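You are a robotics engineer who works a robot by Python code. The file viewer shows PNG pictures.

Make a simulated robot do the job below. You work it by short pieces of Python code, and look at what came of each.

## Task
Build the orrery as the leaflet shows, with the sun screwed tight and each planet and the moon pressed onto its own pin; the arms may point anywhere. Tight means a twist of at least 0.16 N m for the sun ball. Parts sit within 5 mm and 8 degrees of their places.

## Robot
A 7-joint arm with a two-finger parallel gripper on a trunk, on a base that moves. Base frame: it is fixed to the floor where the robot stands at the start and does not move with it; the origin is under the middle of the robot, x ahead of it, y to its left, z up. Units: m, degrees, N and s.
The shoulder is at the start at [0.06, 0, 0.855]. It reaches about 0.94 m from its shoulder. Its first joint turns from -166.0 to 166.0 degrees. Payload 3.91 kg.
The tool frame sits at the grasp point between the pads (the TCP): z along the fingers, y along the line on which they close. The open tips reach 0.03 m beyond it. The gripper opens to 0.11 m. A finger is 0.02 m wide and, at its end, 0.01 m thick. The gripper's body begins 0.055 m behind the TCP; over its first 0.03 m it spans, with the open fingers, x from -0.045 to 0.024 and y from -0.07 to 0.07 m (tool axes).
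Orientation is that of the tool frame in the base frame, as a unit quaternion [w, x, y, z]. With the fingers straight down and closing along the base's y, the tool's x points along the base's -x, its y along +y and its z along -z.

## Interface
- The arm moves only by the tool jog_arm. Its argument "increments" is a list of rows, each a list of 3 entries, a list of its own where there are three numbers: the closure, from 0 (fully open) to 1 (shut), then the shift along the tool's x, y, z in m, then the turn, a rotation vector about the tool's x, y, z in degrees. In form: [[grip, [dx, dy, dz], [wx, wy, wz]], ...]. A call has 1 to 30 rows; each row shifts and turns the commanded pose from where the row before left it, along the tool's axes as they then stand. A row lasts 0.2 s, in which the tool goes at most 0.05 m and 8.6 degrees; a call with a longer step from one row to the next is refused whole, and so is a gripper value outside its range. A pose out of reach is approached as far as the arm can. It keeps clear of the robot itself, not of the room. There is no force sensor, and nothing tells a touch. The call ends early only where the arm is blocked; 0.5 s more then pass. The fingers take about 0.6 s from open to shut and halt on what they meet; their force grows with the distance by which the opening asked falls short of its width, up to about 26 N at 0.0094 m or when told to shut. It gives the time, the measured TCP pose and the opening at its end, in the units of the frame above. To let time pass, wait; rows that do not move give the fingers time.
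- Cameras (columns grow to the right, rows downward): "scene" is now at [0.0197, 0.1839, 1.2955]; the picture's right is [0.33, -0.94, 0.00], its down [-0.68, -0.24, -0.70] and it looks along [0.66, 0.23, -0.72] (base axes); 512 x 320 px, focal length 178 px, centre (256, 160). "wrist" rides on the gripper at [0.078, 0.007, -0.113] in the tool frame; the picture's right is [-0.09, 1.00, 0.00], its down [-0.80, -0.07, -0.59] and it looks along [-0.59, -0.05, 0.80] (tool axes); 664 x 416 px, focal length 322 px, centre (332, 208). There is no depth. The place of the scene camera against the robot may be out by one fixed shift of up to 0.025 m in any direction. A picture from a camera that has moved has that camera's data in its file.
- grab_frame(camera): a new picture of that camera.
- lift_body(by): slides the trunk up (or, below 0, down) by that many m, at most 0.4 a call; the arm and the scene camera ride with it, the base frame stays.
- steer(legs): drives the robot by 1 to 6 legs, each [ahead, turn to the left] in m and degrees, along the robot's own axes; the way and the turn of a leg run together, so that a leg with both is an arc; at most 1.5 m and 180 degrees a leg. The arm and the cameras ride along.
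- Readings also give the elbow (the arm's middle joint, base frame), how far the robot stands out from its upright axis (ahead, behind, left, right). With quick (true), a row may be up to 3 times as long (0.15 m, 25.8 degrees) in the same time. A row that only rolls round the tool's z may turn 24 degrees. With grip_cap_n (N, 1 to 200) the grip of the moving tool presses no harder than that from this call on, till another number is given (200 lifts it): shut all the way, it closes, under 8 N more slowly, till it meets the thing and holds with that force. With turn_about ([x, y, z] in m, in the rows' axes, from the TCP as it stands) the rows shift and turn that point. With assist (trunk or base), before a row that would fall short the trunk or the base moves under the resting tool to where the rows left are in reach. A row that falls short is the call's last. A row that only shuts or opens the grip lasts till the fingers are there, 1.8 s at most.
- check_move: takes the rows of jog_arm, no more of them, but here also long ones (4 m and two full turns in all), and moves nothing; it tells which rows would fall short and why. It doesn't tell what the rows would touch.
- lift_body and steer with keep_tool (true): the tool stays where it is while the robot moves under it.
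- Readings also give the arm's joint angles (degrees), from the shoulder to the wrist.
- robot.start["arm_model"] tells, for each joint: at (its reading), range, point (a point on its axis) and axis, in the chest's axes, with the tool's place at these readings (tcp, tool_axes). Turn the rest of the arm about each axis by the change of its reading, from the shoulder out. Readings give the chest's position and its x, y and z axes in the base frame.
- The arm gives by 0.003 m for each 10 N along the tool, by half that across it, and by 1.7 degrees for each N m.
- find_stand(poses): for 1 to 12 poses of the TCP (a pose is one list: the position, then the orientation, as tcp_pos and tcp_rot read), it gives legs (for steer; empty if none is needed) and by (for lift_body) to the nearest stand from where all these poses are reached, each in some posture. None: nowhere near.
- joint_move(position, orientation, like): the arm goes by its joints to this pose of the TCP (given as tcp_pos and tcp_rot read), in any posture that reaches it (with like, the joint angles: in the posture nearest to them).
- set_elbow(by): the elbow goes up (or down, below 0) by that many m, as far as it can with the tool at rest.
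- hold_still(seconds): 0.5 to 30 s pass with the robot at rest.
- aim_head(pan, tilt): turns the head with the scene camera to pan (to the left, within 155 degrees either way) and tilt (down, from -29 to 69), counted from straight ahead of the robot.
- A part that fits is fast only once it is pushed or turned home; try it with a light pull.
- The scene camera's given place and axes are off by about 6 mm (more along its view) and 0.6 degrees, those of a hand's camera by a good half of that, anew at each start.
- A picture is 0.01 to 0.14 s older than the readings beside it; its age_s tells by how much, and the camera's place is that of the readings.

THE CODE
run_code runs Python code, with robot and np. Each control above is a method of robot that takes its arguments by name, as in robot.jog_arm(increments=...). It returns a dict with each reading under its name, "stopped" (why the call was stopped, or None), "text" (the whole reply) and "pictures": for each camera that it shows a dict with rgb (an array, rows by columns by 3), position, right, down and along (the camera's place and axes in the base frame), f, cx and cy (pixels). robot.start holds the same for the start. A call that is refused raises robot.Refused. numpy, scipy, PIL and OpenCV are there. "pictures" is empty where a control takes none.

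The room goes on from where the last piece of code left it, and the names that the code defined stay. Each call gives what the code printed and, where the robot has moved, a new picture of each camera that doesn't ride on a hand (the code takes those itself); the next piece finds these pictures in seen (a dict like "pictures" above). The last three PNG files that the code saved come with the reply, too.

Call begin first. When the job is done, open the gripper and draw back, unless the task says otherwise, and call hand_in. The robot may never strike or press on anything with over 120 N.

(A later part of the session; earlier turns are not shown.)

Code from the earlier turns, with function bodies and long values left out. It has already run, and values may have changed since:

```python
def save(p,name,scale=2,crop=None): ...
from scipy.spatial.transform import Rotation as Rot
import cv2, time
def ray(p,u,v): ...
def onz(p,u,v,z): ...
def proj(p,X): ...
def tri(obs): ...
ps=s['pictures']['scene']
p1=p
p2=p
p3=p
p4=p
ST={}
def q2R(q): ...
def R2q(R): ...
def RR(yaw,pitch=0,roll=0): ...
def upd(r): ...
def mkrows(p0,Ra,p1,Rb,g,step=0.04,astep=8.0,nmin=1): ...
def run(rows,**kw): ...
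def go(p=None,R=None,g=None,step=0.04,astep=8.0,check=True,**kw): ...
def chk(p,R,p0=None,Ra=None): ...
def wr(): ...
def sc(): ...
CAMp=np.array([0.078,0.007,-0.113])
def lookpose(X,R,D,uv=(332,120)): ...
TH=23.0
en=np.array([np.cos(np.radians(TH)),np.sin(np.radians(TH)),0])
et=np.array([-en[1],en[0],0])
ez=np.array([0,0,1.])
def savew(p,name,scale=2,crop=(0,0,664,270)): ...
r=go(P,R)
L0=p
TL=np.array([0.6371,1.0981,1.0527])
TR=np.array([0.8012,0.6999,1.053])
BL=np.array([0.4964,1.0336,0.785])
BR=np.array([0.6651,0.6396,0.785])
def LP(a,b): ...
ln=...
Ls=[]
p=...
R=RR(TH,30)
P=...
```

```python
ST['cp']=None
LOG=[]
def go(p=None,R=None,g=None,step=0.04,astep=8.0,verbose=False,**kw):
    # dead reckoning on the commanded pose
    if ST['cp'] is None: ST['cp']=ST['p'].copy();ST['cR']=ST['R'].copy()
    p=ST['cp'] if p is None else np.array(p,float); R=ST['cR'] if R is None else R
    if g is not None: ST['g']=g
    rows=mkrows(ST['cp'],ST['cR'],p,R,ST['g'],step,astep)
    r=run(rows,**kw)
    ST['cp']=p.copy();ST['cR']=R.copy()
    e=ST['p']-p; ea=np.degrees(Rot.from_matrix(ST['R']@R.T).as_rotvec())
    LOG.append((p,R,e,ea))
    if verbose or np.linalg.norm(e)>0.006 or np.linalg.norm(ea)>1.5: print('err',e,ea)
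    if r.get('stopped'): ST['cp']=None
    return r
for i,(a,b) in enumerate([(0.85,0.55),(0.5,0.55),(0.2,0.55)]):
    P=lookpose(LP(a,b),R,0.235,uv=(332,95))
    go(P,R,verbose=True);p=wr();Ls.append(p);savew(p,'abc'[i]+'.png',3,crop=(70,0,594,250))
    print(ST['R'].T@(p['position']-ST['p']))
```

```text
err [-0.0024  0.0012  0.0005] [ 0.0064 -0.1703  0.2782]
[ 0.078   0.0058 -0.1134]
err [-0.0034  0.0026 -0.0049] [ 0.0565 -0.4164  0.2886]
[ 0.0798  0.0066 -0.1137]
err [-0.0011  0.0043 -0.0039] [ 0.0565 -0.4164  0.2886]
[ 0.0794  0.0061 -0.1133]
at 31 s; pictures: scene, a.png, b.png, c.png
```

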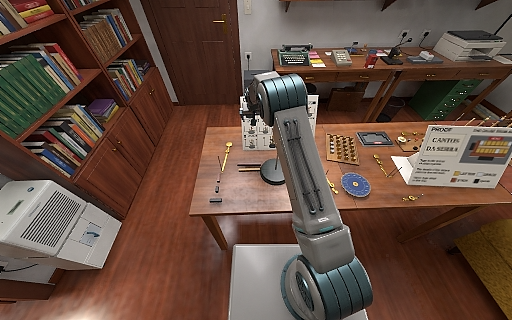

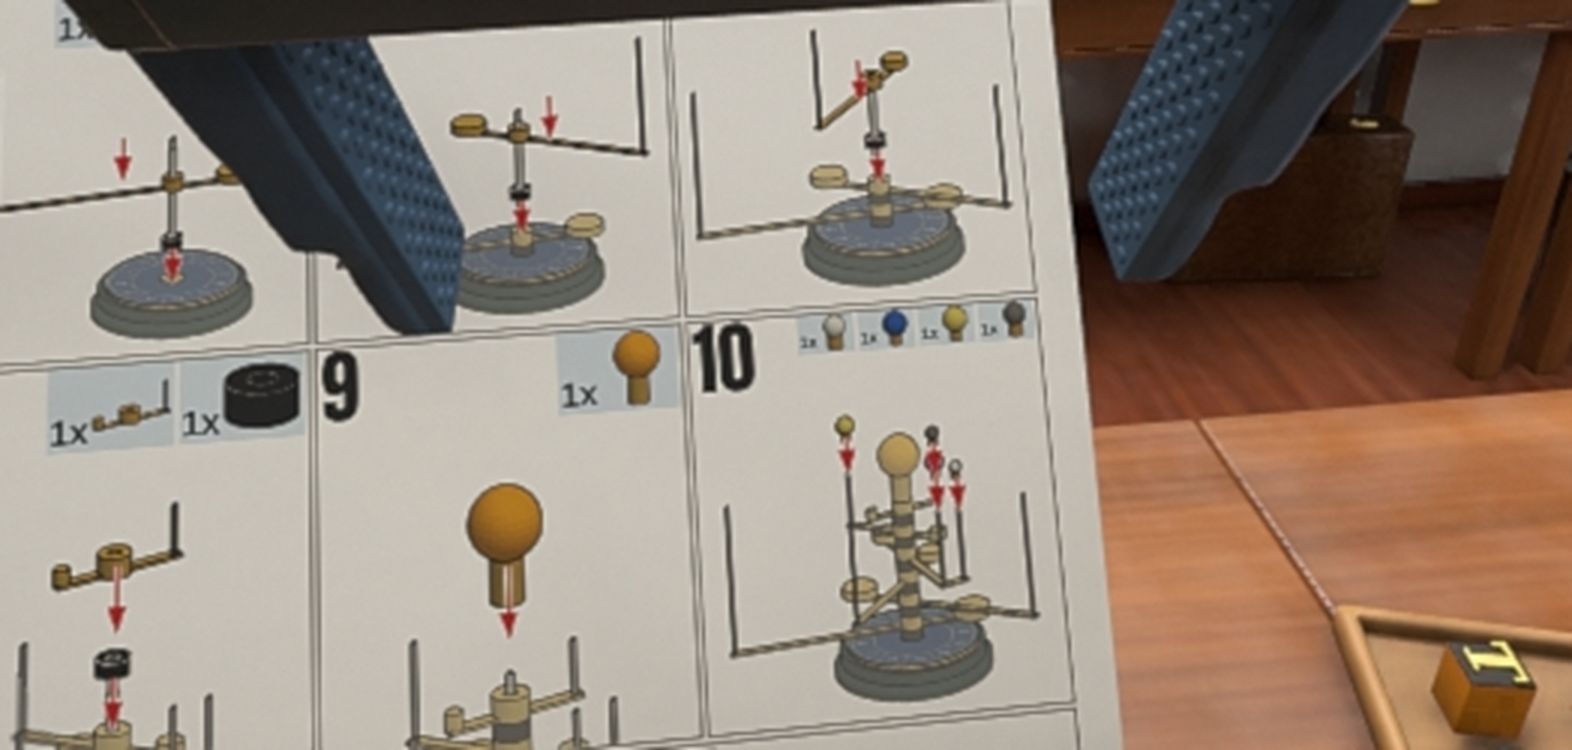

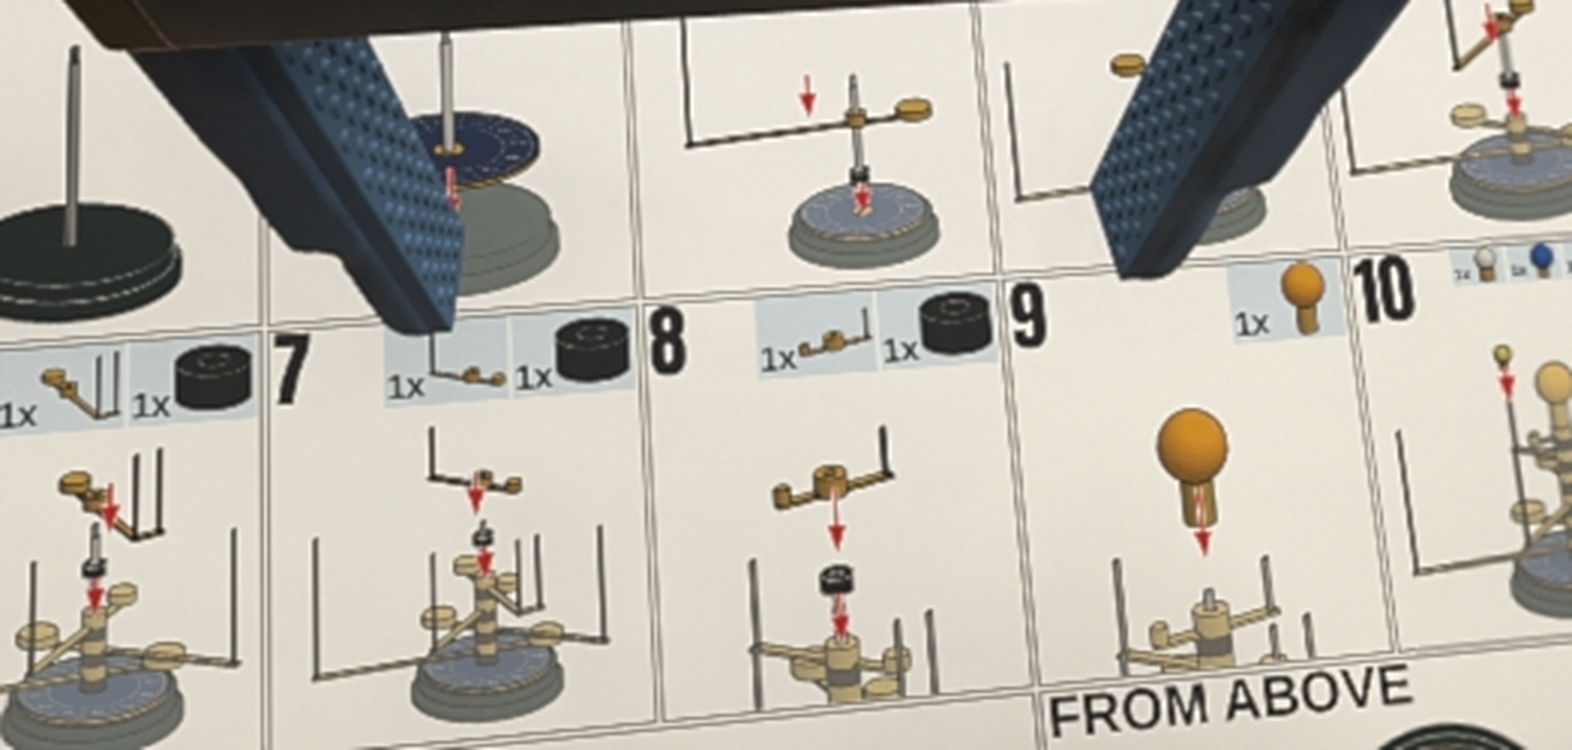

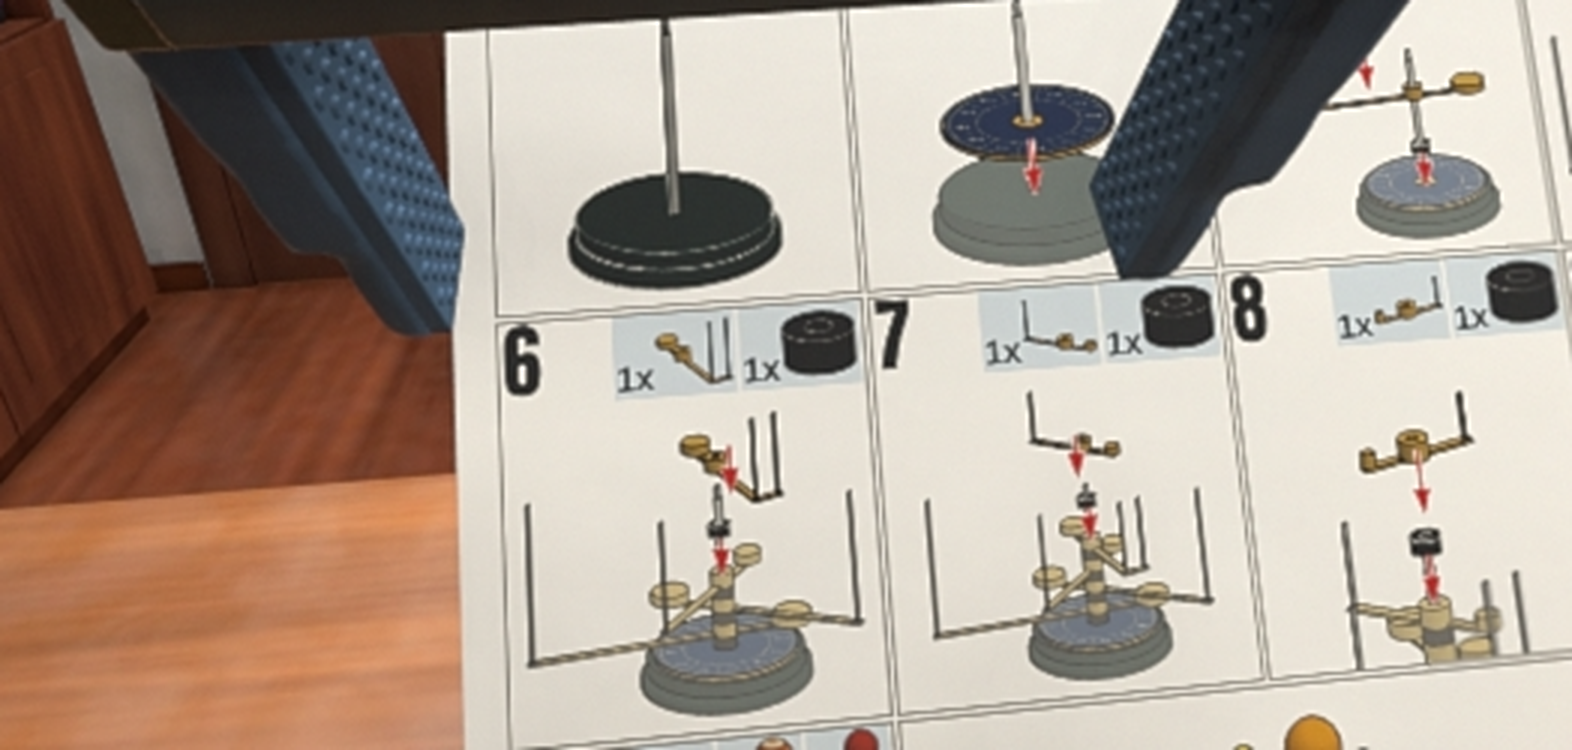

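```python
R=RR(TH,18)
for i,(a,b) in enumerate([(0.12,0.84),(0.42,0.84),(0.8,0.84)]):
    P=lookpose(LP(a,b),R,0.26,uv=(332,100))
    tip=P+R[:,2]*0.03
    print(P,(tip-TL)@ln, 'cam',P+R@CAMp, 'body',(P+R@np.array([-0.045,0,-0.055])-TL)@ln)
```

```text
[0.499  0.98   0.9549] 0.07831583617581289 cam [0.3958 0.9438 1.0383] body 0.11139923779974625
[0.5494 0.8616 0.955 ] 0.07700100561642105 cam [0.4462 0.8254 1.0383] body 0.11008440724035436
[0.6132 0.7116 0.955 ] 0.07533555357452484 cam [0.51   0.6755 1.0383] body 0.10841895519845815
at 31 s; pictures: none, as the robot has not moved
```

```python
for i,(a,b) in enumerate([(0.14,0.82),(0.42,0.82),(0.8,0.82)]):
    P=lookpose(LP(a,b),R,0.26,uv=(332,100))
    go(P,R,verbose=True);p=wr();Ls.append(p);savew(p,'abc'[i]+'.png',4,crop=(150,0,514,220))
```

```text
err [ 0.0012  0.006  -0.0075] [-0.0335 -0.2196  0.3523]
err [ 0.0018  0.0047 -0.0063] [-0.0159 -0.2161  0.2415]
err [ 0.0011  0.0006 -0.0031] [-0.0561 -0.1087  0.356 ]
at 35 s; pictures: scene, a.png, b.png, c.png
```

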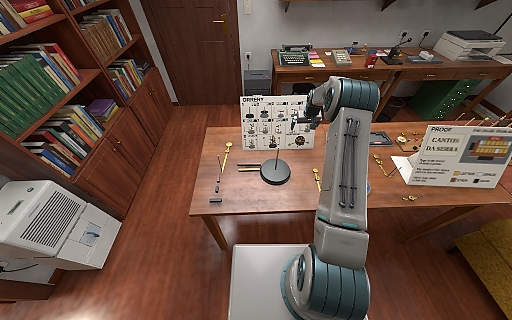

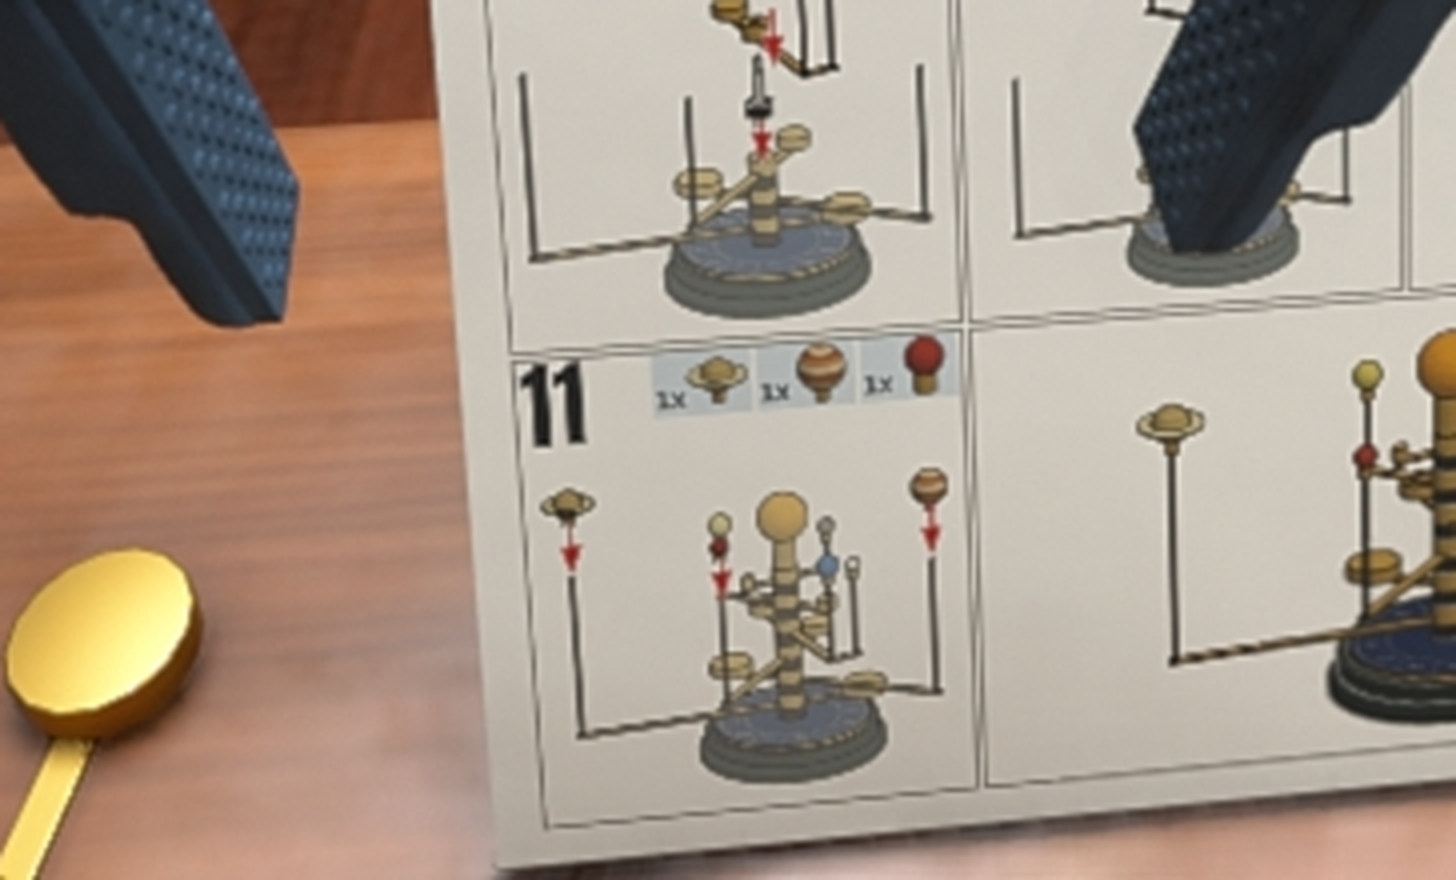

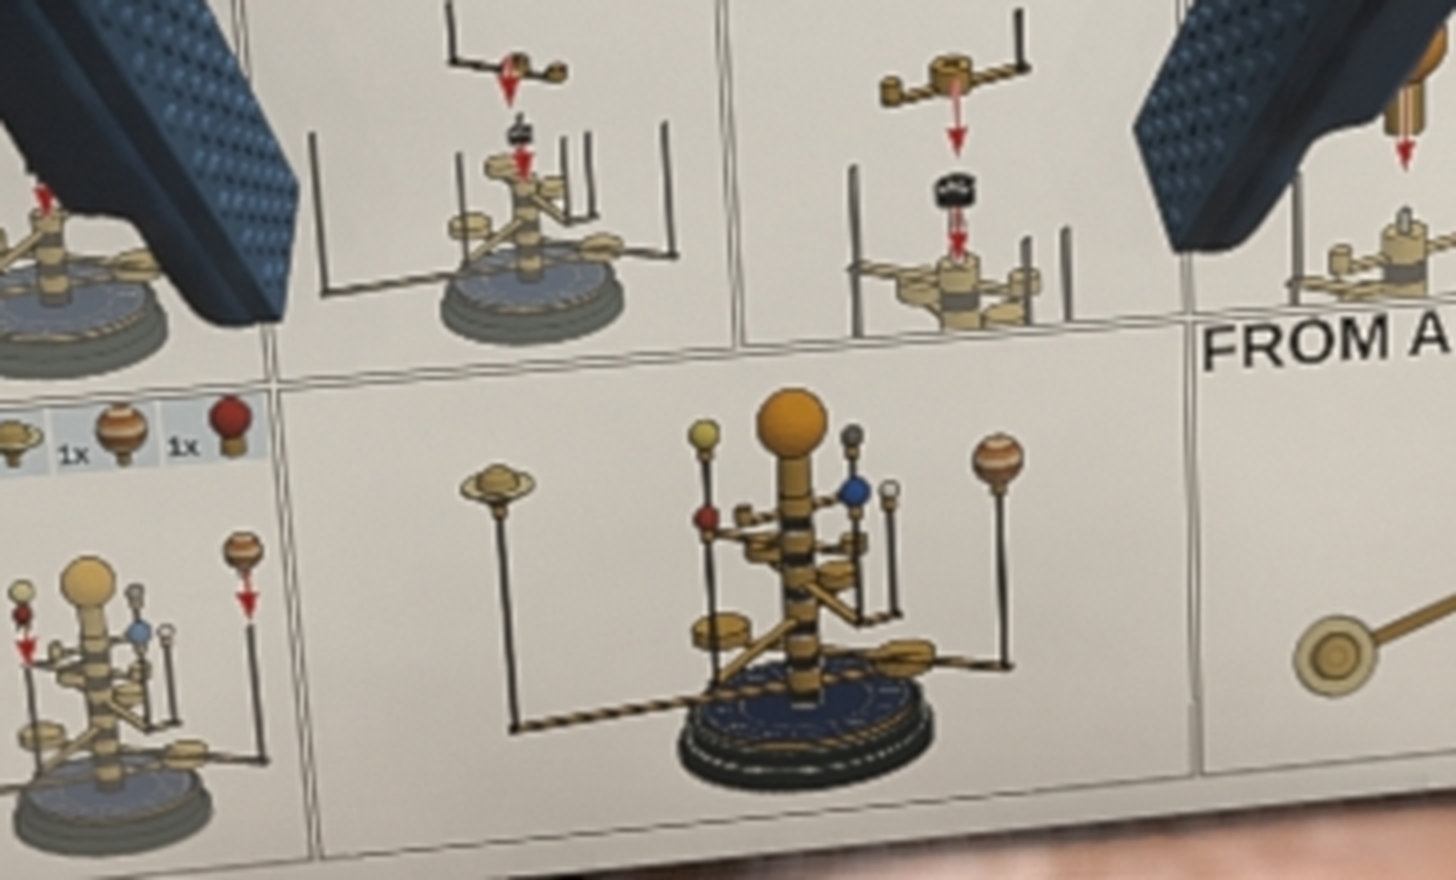

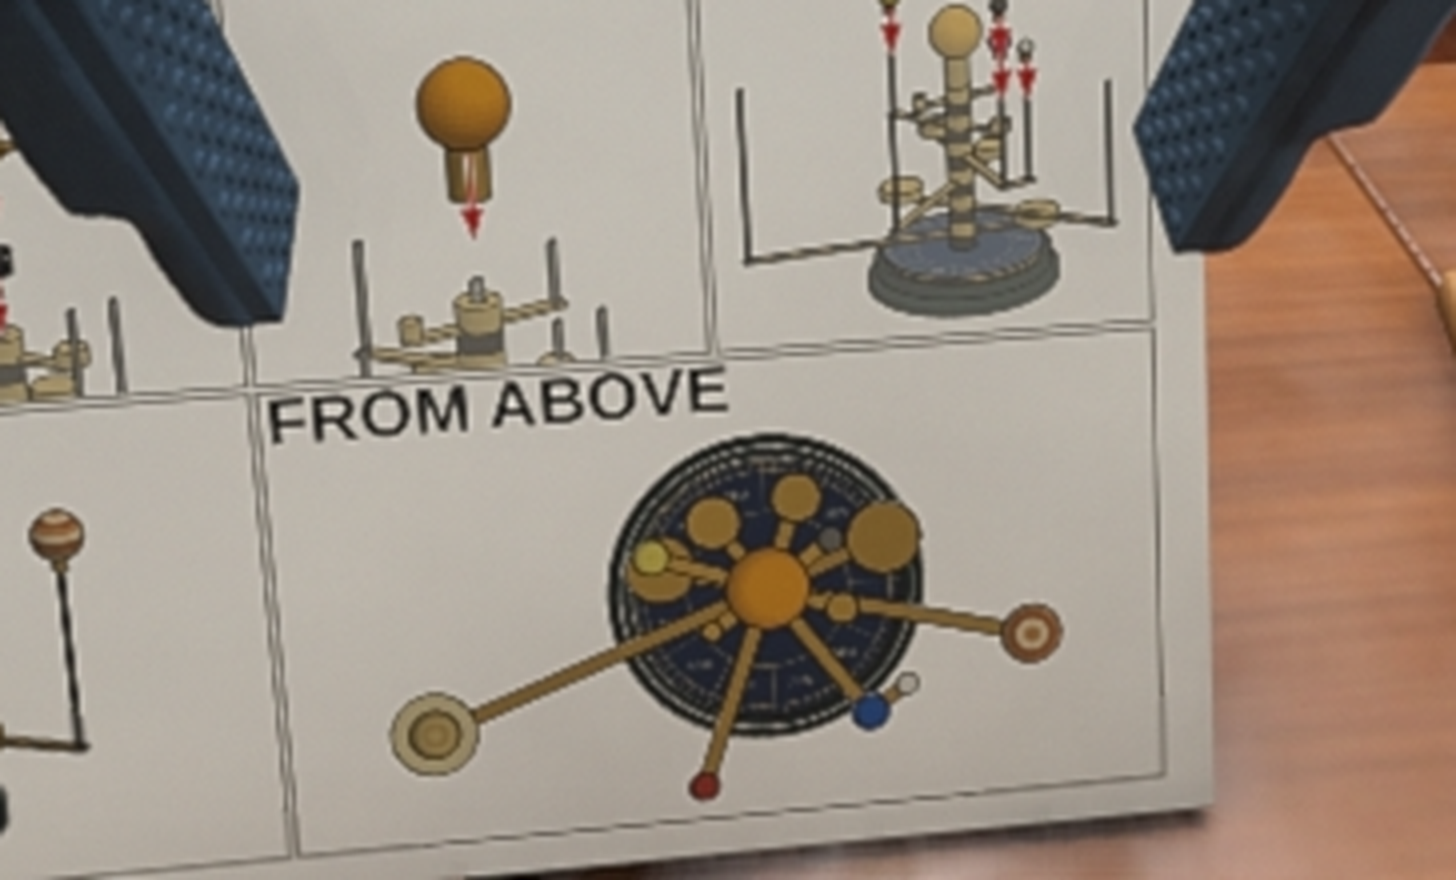

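```python
go(ST['cp']+[-0.09,-0.04,0.17],RR(TH,0),verbose=True)
ims=[]
for i in range(6):
    r=upd(robot.jog_arm(increments=[[0,[0,0,0],[0,0,0]]]))
    p=wr();ims.append(p)
    print(r['time_s'],r['tcp_pos'],r['tcp_rot'],r['joint angles'],r['chest position'],p['position'])
for i in range(6):
    r=upd(robot.jog_arm(increments=[[0,[0.02,0,0],[0,0,0]],[0,[-0.02,0,0],[0,0,0]]]))
    p=wr();ims.append(p)
    print(r['time_s'],r['tcp_pos'],r['tcp_rot'],r['joint angles'],r['chest position'],p['position'])
g0=cv2.cvtColor(ims[0]['rgb'],cv2.COLOR_RGB2GRAY).astype(np.float32)[0:150,220:440]
for p in ims[1:]:
    g=cv2.cvtColor(p['rgb'],cv2.COLOR_RGB2GRAY).astype(np.float32)[0:150,220:440]
    print(np.round(cv2.phaseCorrelate(g0,g)[0],2),end=' ')
savew(p,'a.png',2.4)
```

```text
err [ 0.0003  0.0032 -0.0007] [ 0.0457 -0.2246  0.429 ]
36.5 [0.5263, 0.6762, 1.1293] [0.001, -0.203, 0.979, 0.0] [12.1, 36.8, 3.1, 72.6, -2.0, 70.5, -11.6] [-0.1213, 0.5452, 1.1323] [0.4519 0.6527 1.2429]
36.8 [0.5263, 0.6762, 1.1292] [0.001, -0.203, 0.979, 0.0] [12.1, 36.8, 3.1, 72.6, -2.0, 70.4, -11.6] [-0.1213, 0.5452, 1.1323] [0.452  0.6526 1.2428]
37.1 [0.5263, 0.6762, 1.1291] [0.001, -0.203, 0.979, 0.0] [12.1, 36.8, 3.1, 72.6, -2.0, 70.4, -11.6] [-0.1213, 0.5452, 1.1323] [0.4519 0.6526 1.2427]
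37.4 [0.5263, 0.6762, 1.1291] [0.001, -0.203, 0.979, 0.0] [12.1, 36.8, 3.1, 72.6, -2.0, 70.4, -11.6] [-0.1213, 0.5452, 1.1323] [0.4519 0.6526 1.2427]
37.7 [0.5263, 0.6762, 1.1292] [0.001, -0.203, 0.979, 0.0] [12.1, 36.8, 3.1, 72.6, -2.0, 70.4, -11.6] [-0.1213, 0.5452, 1.1323] [0.4519 0.6526 1.2428]
38.0 [0.5263, 0.6762, 1.1292] [0.001, -0.203, 0.979, 0.0] [12.1, 36.8, 3.1, 72.6, -2.0, 70.4, -11.6] [-0.1213, 0.5452, 1.1323] [0.4519 0.6526 1.2428]
38.9 [0.5265, 0.6756, 1.1276] [0.001, -0.203, 0.979, 0.0] [12.2, 36.9, 3.0, 72.8, -2.0, 70.2, -11.7] [-0.1217, 0.5451, 1.1323] [0.4502 0.6508 1.2414]
39.8 [0.527, 0.6777, 1.1271] [0.001, -0.203, 0.979, 0.0] [12.0, 37.0, 3.0, 72.6, -2.0, 70.3, -11.6] [-0.1214, 0.5452, 1.1323] [0.4521 0.6522 1.2412]
40.7 [0.5258, 0.6771, 1.1267] [0.001, -0.203, 0.979, 0.0] [12.1, 36.9, 3.0, 72.8, -1.9, 70.2, -11.6] [-0.1217, 0.5451, 1.1323] [0.4514 0.6525 1.2418]
41.5 [0.5271, 0.6793, 1.1254] [0.001, -0.203, 0.979, 0.0] [11.9, 37.2, 2.9, 72.7, -1.9, 70.0, -11.5] [-0.1217, 0.5452, 1.1323] [0.4527 0.6529 1.2379]
42.4 [0.5266, 0.6765, 1.1252] [0.001, -0.203, 0.979, 0.0] [12.0, 37.0, 2.9, 72.9, -1.9, 69.9, -11.6] [-0.1217, 0.5452, 1.1323] [0.4506 0.6529 1.2403]
43.2 [0.5273, 0.6772, 1.1275] [0.001, -0.203, 0.979, 0.0] [12.0, 36.9, 2.9, 72.8, -1.9, 70.2, -11.7] [-0.1218, 0.545, 1.1323] [0.4509 0.651  1.2404]
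[0.53 0.08] [0.49 0.1 ] [0.5  0.09] [0.5  0.07] [0.5  0.07] [1.36 0.87] [0.3  0.07] [0.48 0.79] [0.11 0.4 ] [0.52 1.21] [0.66 0.79]
at 43 s; pictures: scene, a.png
```

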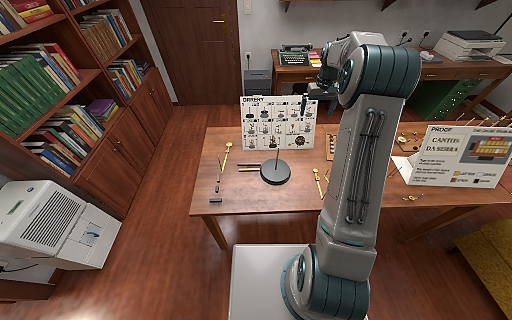

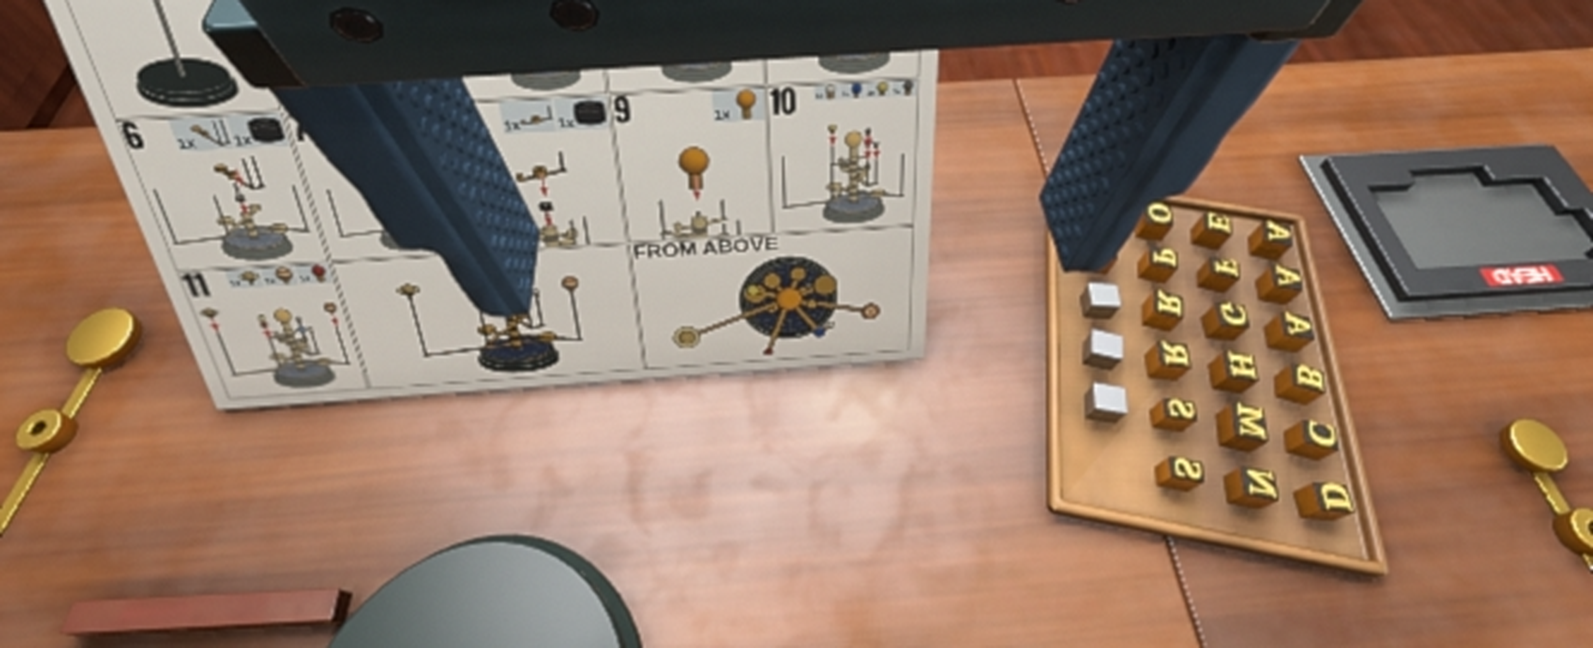

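```python
def NT(X): X=np.array(X); return np.array([X@en,X@et,X[2]])
def W(n,t,z): return n*en+t*et+z*ez
print('tray',NT(onz(p4,1230/3,420/3,0.785)),'robot',NT([-0.1191,0.5482,0]))
print('proof',NT(onz(p1,868/3,585/3,0.785)),NT(onz(p1,1106/3,577/3,0.785)),NT(tri([(ps,954/3,222/3),(p1,872/3,410/3),(p3,421/3,534/3)])[0]),NT(tri([(ps,1321/3,223/3),(p1,1133/3,404/3),(p3,648/3,405/3)])[0]))
print('leaf',[NT(x) for x in (TL,TR,BL,BR)])
ST['cp']=None
R=RR(TH,-12)
S=[]
for i,(n,t) in enumerate([(0.72,0.80),(0.65,0.45),(0.68,0.1)]):
    P=lookpose(W(n,t,0.785),R,0.47,uv=(332,110));print(NT(P))
    go(P,R,verbose=True);p=wr();S.append(p);savew(p,'abc'[i]+'.png',2.4)
```

```text
tray [ 0.9116 -0.3068  0.785 ] robot [0.1046 0.5512 0.    ]
proof [ 0.59   -0.0933  0.785 ] [ 0.5474 -0.5146  0.785 ] [ 0.7398 -0.1064  1.0492] [ 0.69   -0.5215  1.0562]
leaf [array([1.0155, 0.7619, 1.0527]), array([1.011 , 0.3312, 1.053 ]), array([0.8608, 0.7575, 0.785 ]), array([0.8621, 0.3289, 0.785 ])]
[0.7112 0.8076 1.124 ]
err [ 0.0019  0.0012 -0.0021] [-0.18    0.0243 -0.3637]
[0.6412 0.4576 1.124 ]
err [-0.0014 -0.0017 -0.0001] [ 0.0662 -0.042  -0.3848]
[0.6712 0.1076 1.124 ]
err [-0.0023 -0.0047 -0.0003] [ 0.0662 -0.042  -0.3848]
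at 50 s; pictures: scene, a.png, b.png, c.png
```

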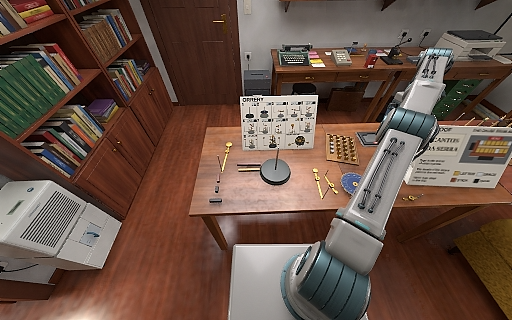

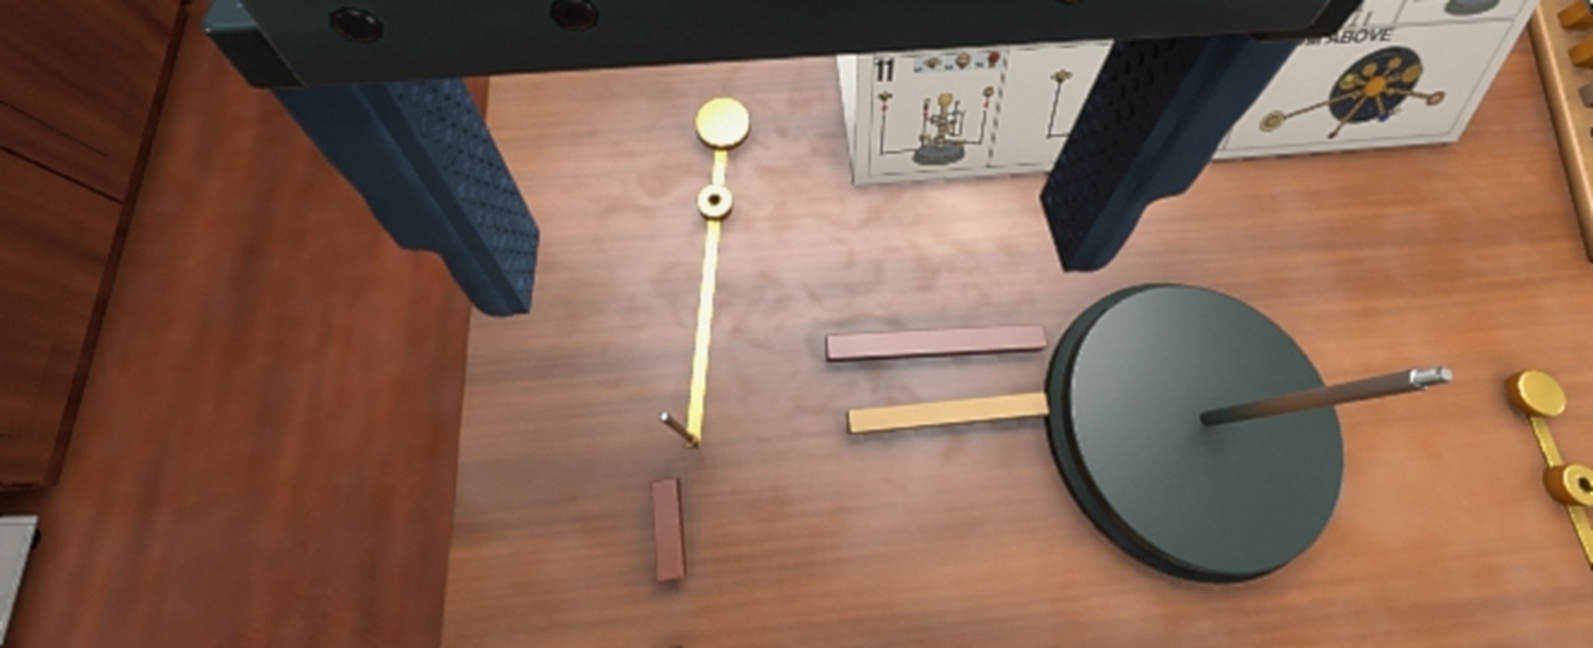

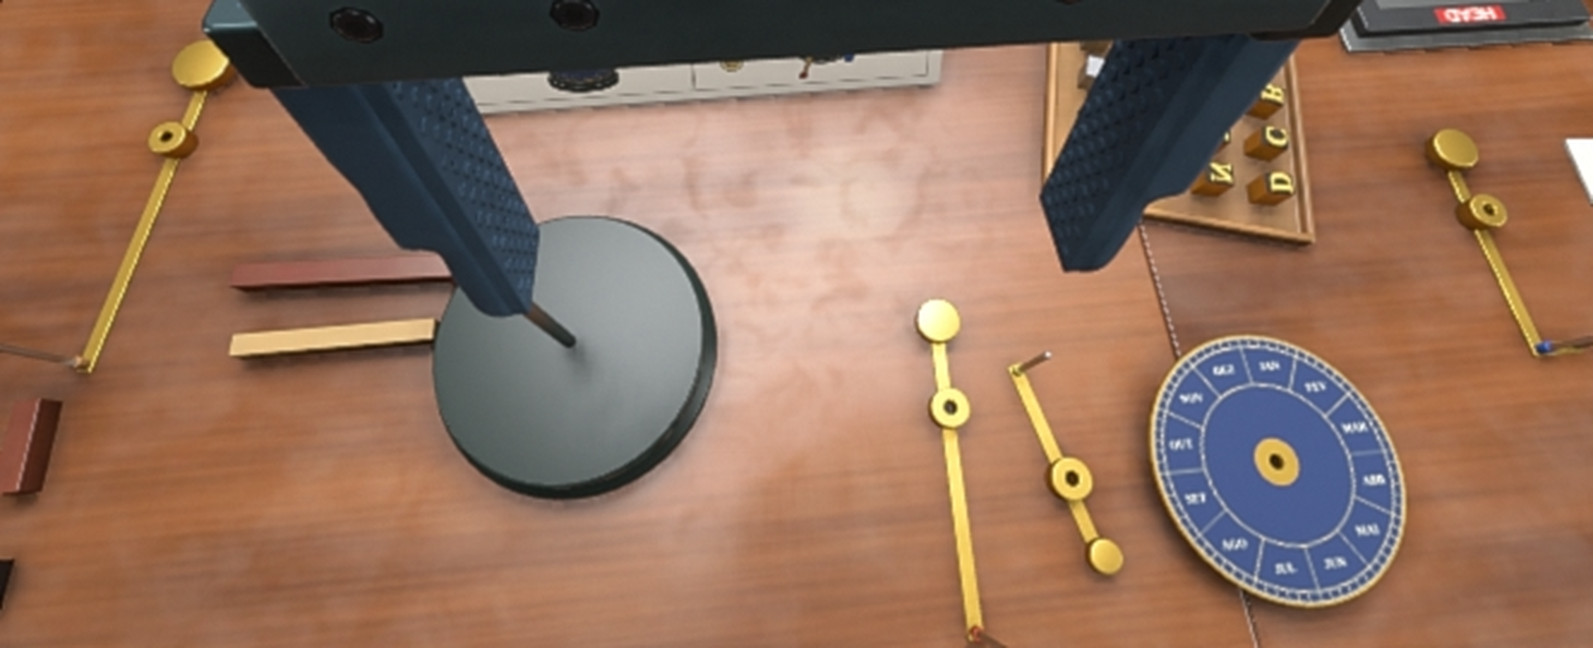

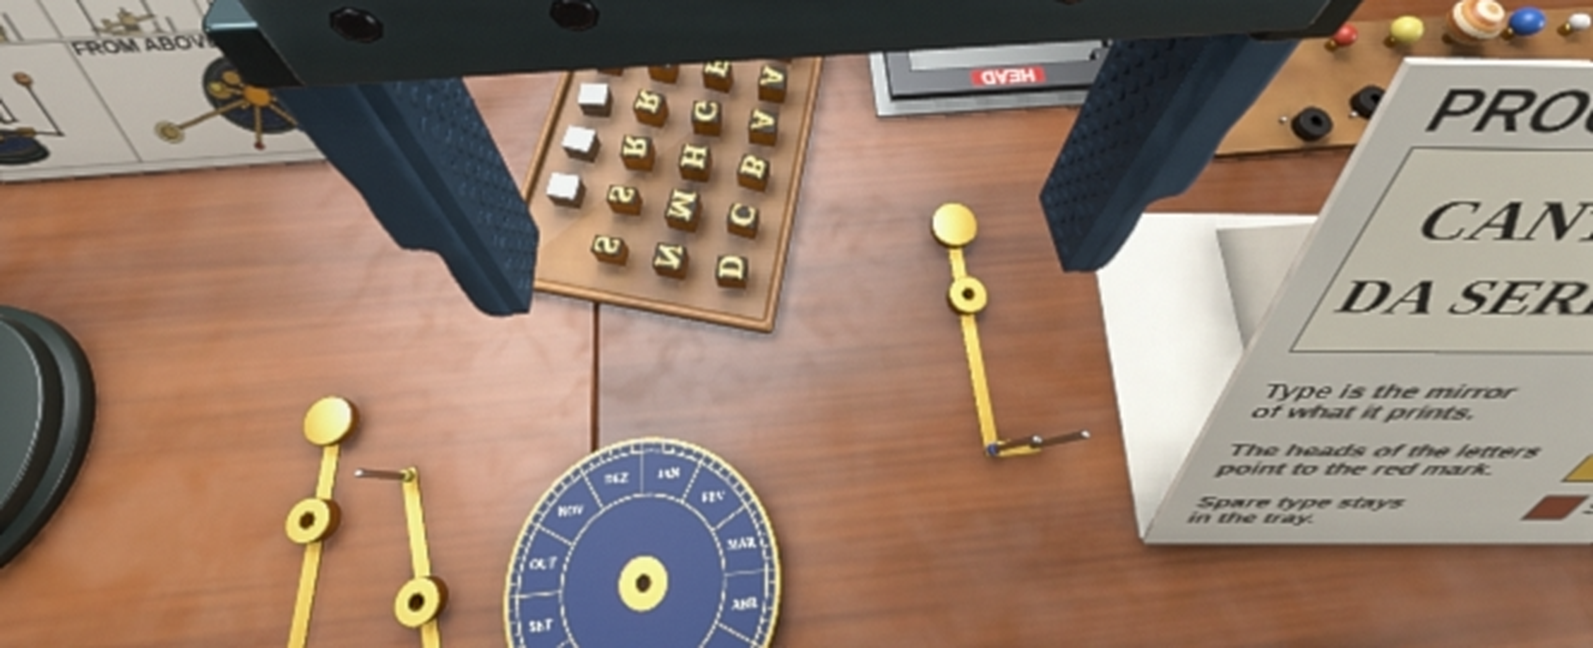

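```python
R=RR(TH-70,15)
P=W(0.86,0.12,1.22)
print(chk(P,R))
go(P,R,verbose=True);p=wr();S.append(p);savew(p,'a.png',2.4)
R=RR(TH-60,30);P=W(0.86,0.12,1.25)
print(chk(P,R))
go(P,R,verbose=True);p=wr();S.append(p);savew(p,'b.png',2.4)
print(ST['r']['text'])
```

```text
would fall short: row 1, 2, 3, 4, 5, 6, 8 (row 1: the arm is stretched; short by 0.013 m and 4.0 degrees; no clear posture reaches the last pose from here; it does with the base 0.2 m ahead and 0.0 to the left; with assist the robot looks for a place from which the rows are in reach)
err [-0.1633 -0.0851 -0.0913] [ 5.5899 26.7741 64.8828]
would fall short: row 1, 2, 4, 5, 8 (row 1: the arm is stretched; short by 0.02 m and 6.0 degrees; no clear posture reaches the last pose from here; it does with the base 0.2 m ahead and 0.0 to the left; with assist the robot looks for a place from which the rows are in reach)
err [-0.1504 -0.0767 -0.0963] [ 5.751  26.6308 65.0801]
time_s: 52.0
tcp_pos: [0.5943, 0.3698, 1.1537]
tcp_rot: [0.03, -0.244, 0.968, 0.04]
finger_gap: 0.11
joint angles: [39.9, 56.1, 2.2, 32.6, 3.9, 90.8, -46.1]
elbow: [0.2566, 0.4544, 1.3128]
joints allow a turn about the tool's z of: [230.0, -130.0]
trunk travel left (down, up): [-0.578, 0.032]
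robot x, y, heading: [-0.1191, 0.5482, 20.8]
stands out: [0.651, 0.25, 0.258, 0.495]
chest position: [-0.1209, 0.545, 1.1323]
chest axes: [[0.934, 0.3572, -0.0004], [-0.3572, 0.934, 0.0003], [0.0005, -0.0001, 1.0]]
head pan, tilt: [-0.1, 50.0]
at 52 s; pictures: scene, a.png, b.png
```

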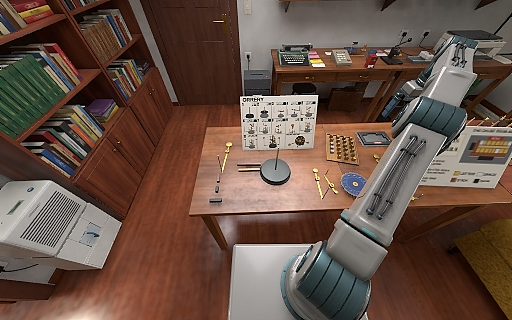

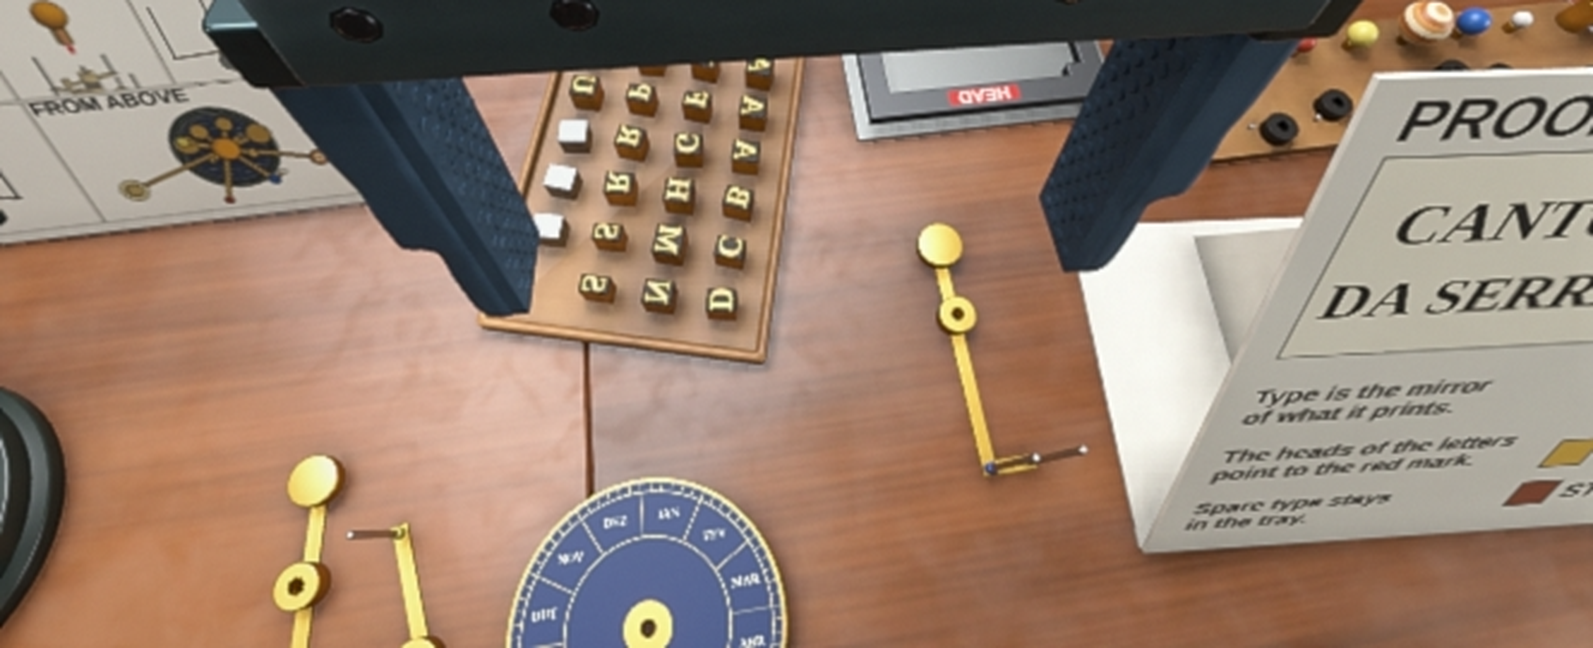

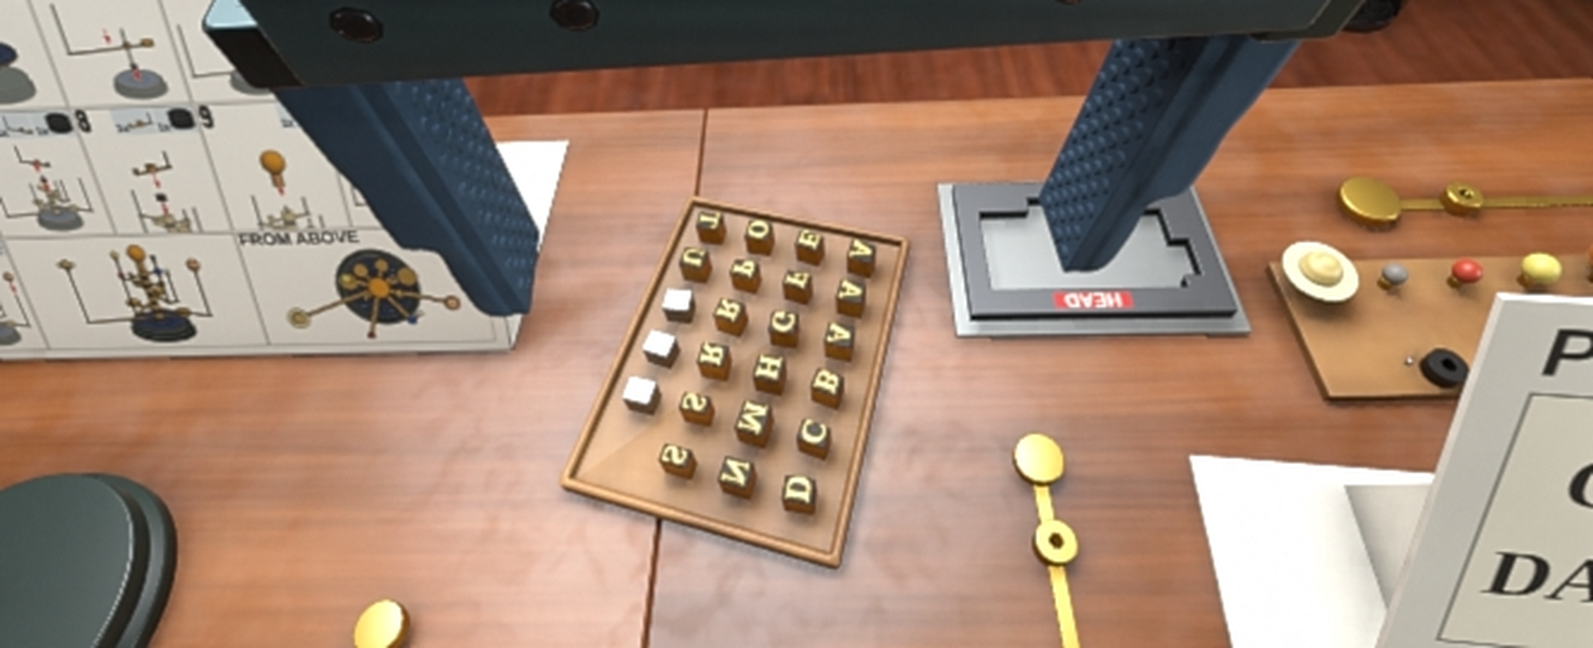

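```python
class Short(Exception): pass
def go(p=None,R=None,g=None,step=0.04,astep=8.0,verbose=False,check=True,**kw):
    if ST['cp'] is None: ST['cp']=ST['p'].copy();ST['cR']=ST['R'].copy()
    p=ST['cp'] if p is None else np.array(p,float); R=ST['cR'] if R is None else R
    gg=ST['g'] if g is None else g
    rows=mkrows(ST['cp'],ST['cR'],p,R,gg,step,astep)
    if check and (np.linalg.norm(p-ST['cp'])>0.01 or not np.allclose(R,ST['cR'],atol=0.02)):
        rr=rows if len(rows)<=30 else mkrows(ST['cp'],ST['cR'],p,R,gg,1,360,nmin=30)
        t=robot.check_move(increments=rr)['text']
        if 'every row is in reach' not in t: raise Short(t)
    ST['g']=gg
    r=run(rows,**kw)
    ST['cp']=p.copy();ST['cR']=R.copy()
    e=ST['p']-p; ea=np.degrees(Rot.from_matrix(ST['R']@R.T).as_rotvec())
    LOG.append((p,R,e,ea))
    if verbose or np.linalg.norm(e)>0.006 or np.linalg.norm(ea)>1.5: print('err',e,ea)
    if r.get('stopped') or np.linalg.norm(e)>0.015 or np.linalg.norm(ea)>4:
        ST['cp']=None; raise Short('fell short '+r['text'])
    return r
ST['cp']=None
go(W(0.5,0.4,1.22),RR(TH,0),verbose=True)
print('couch wheel',NT(onz(p1,1125/3,770/3,0)),NT(onz(ps,1215/3,760/3,0)), 'couch top',NT(tri([(ps,1330/3,617/3),(p1,1190/3,660/3)])[0]),NT(onz(ps,1325/3,880/3,0.1)))
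print('legs',NT(onz(p1,995/3,752/3,0)),NT(onz(p1,437/3,838/3,0)))
print('corners',NT(onz(p1,137/3,749/3,0.785)),NT(onz(p1,1160/3,609/3,0.785)),NT(onz(p1,325/3,455/3,0.785)))
robot.aim_head(pan=-60,tilt=60);p=sc();save(p,'a.png',2.5)
robot.aim_head(pan=-130,tilt=55);p=sc();save(p,'b.png',2.5)
robot.aim_head(pan=0,tilt=69);p=sc();save(p,'c.png',2.5)
```

```text
err [-0.0024  0.     -0.0007] [-0.2683 -0.4053  0.0692]
couch wheel [ 0.4159 -0.8663  0.    ] [ 0.4075 -0.8614  0.    ] couch top [ 0.5048 -0.846   0.46  ] [ 0.1781 -0.8519  0.1   ]
legs [ 0.5082 -0.5385  0.    ] [0.5122 0.9284 0.    ]
corners [0.4704 0.9861 0.785 ] [ 0.4749 -0.5671  0.785 ] [1.0833 0.9938 0.785 ]
at 60 s; pictures: scene, a.png, b.png, c.png
```

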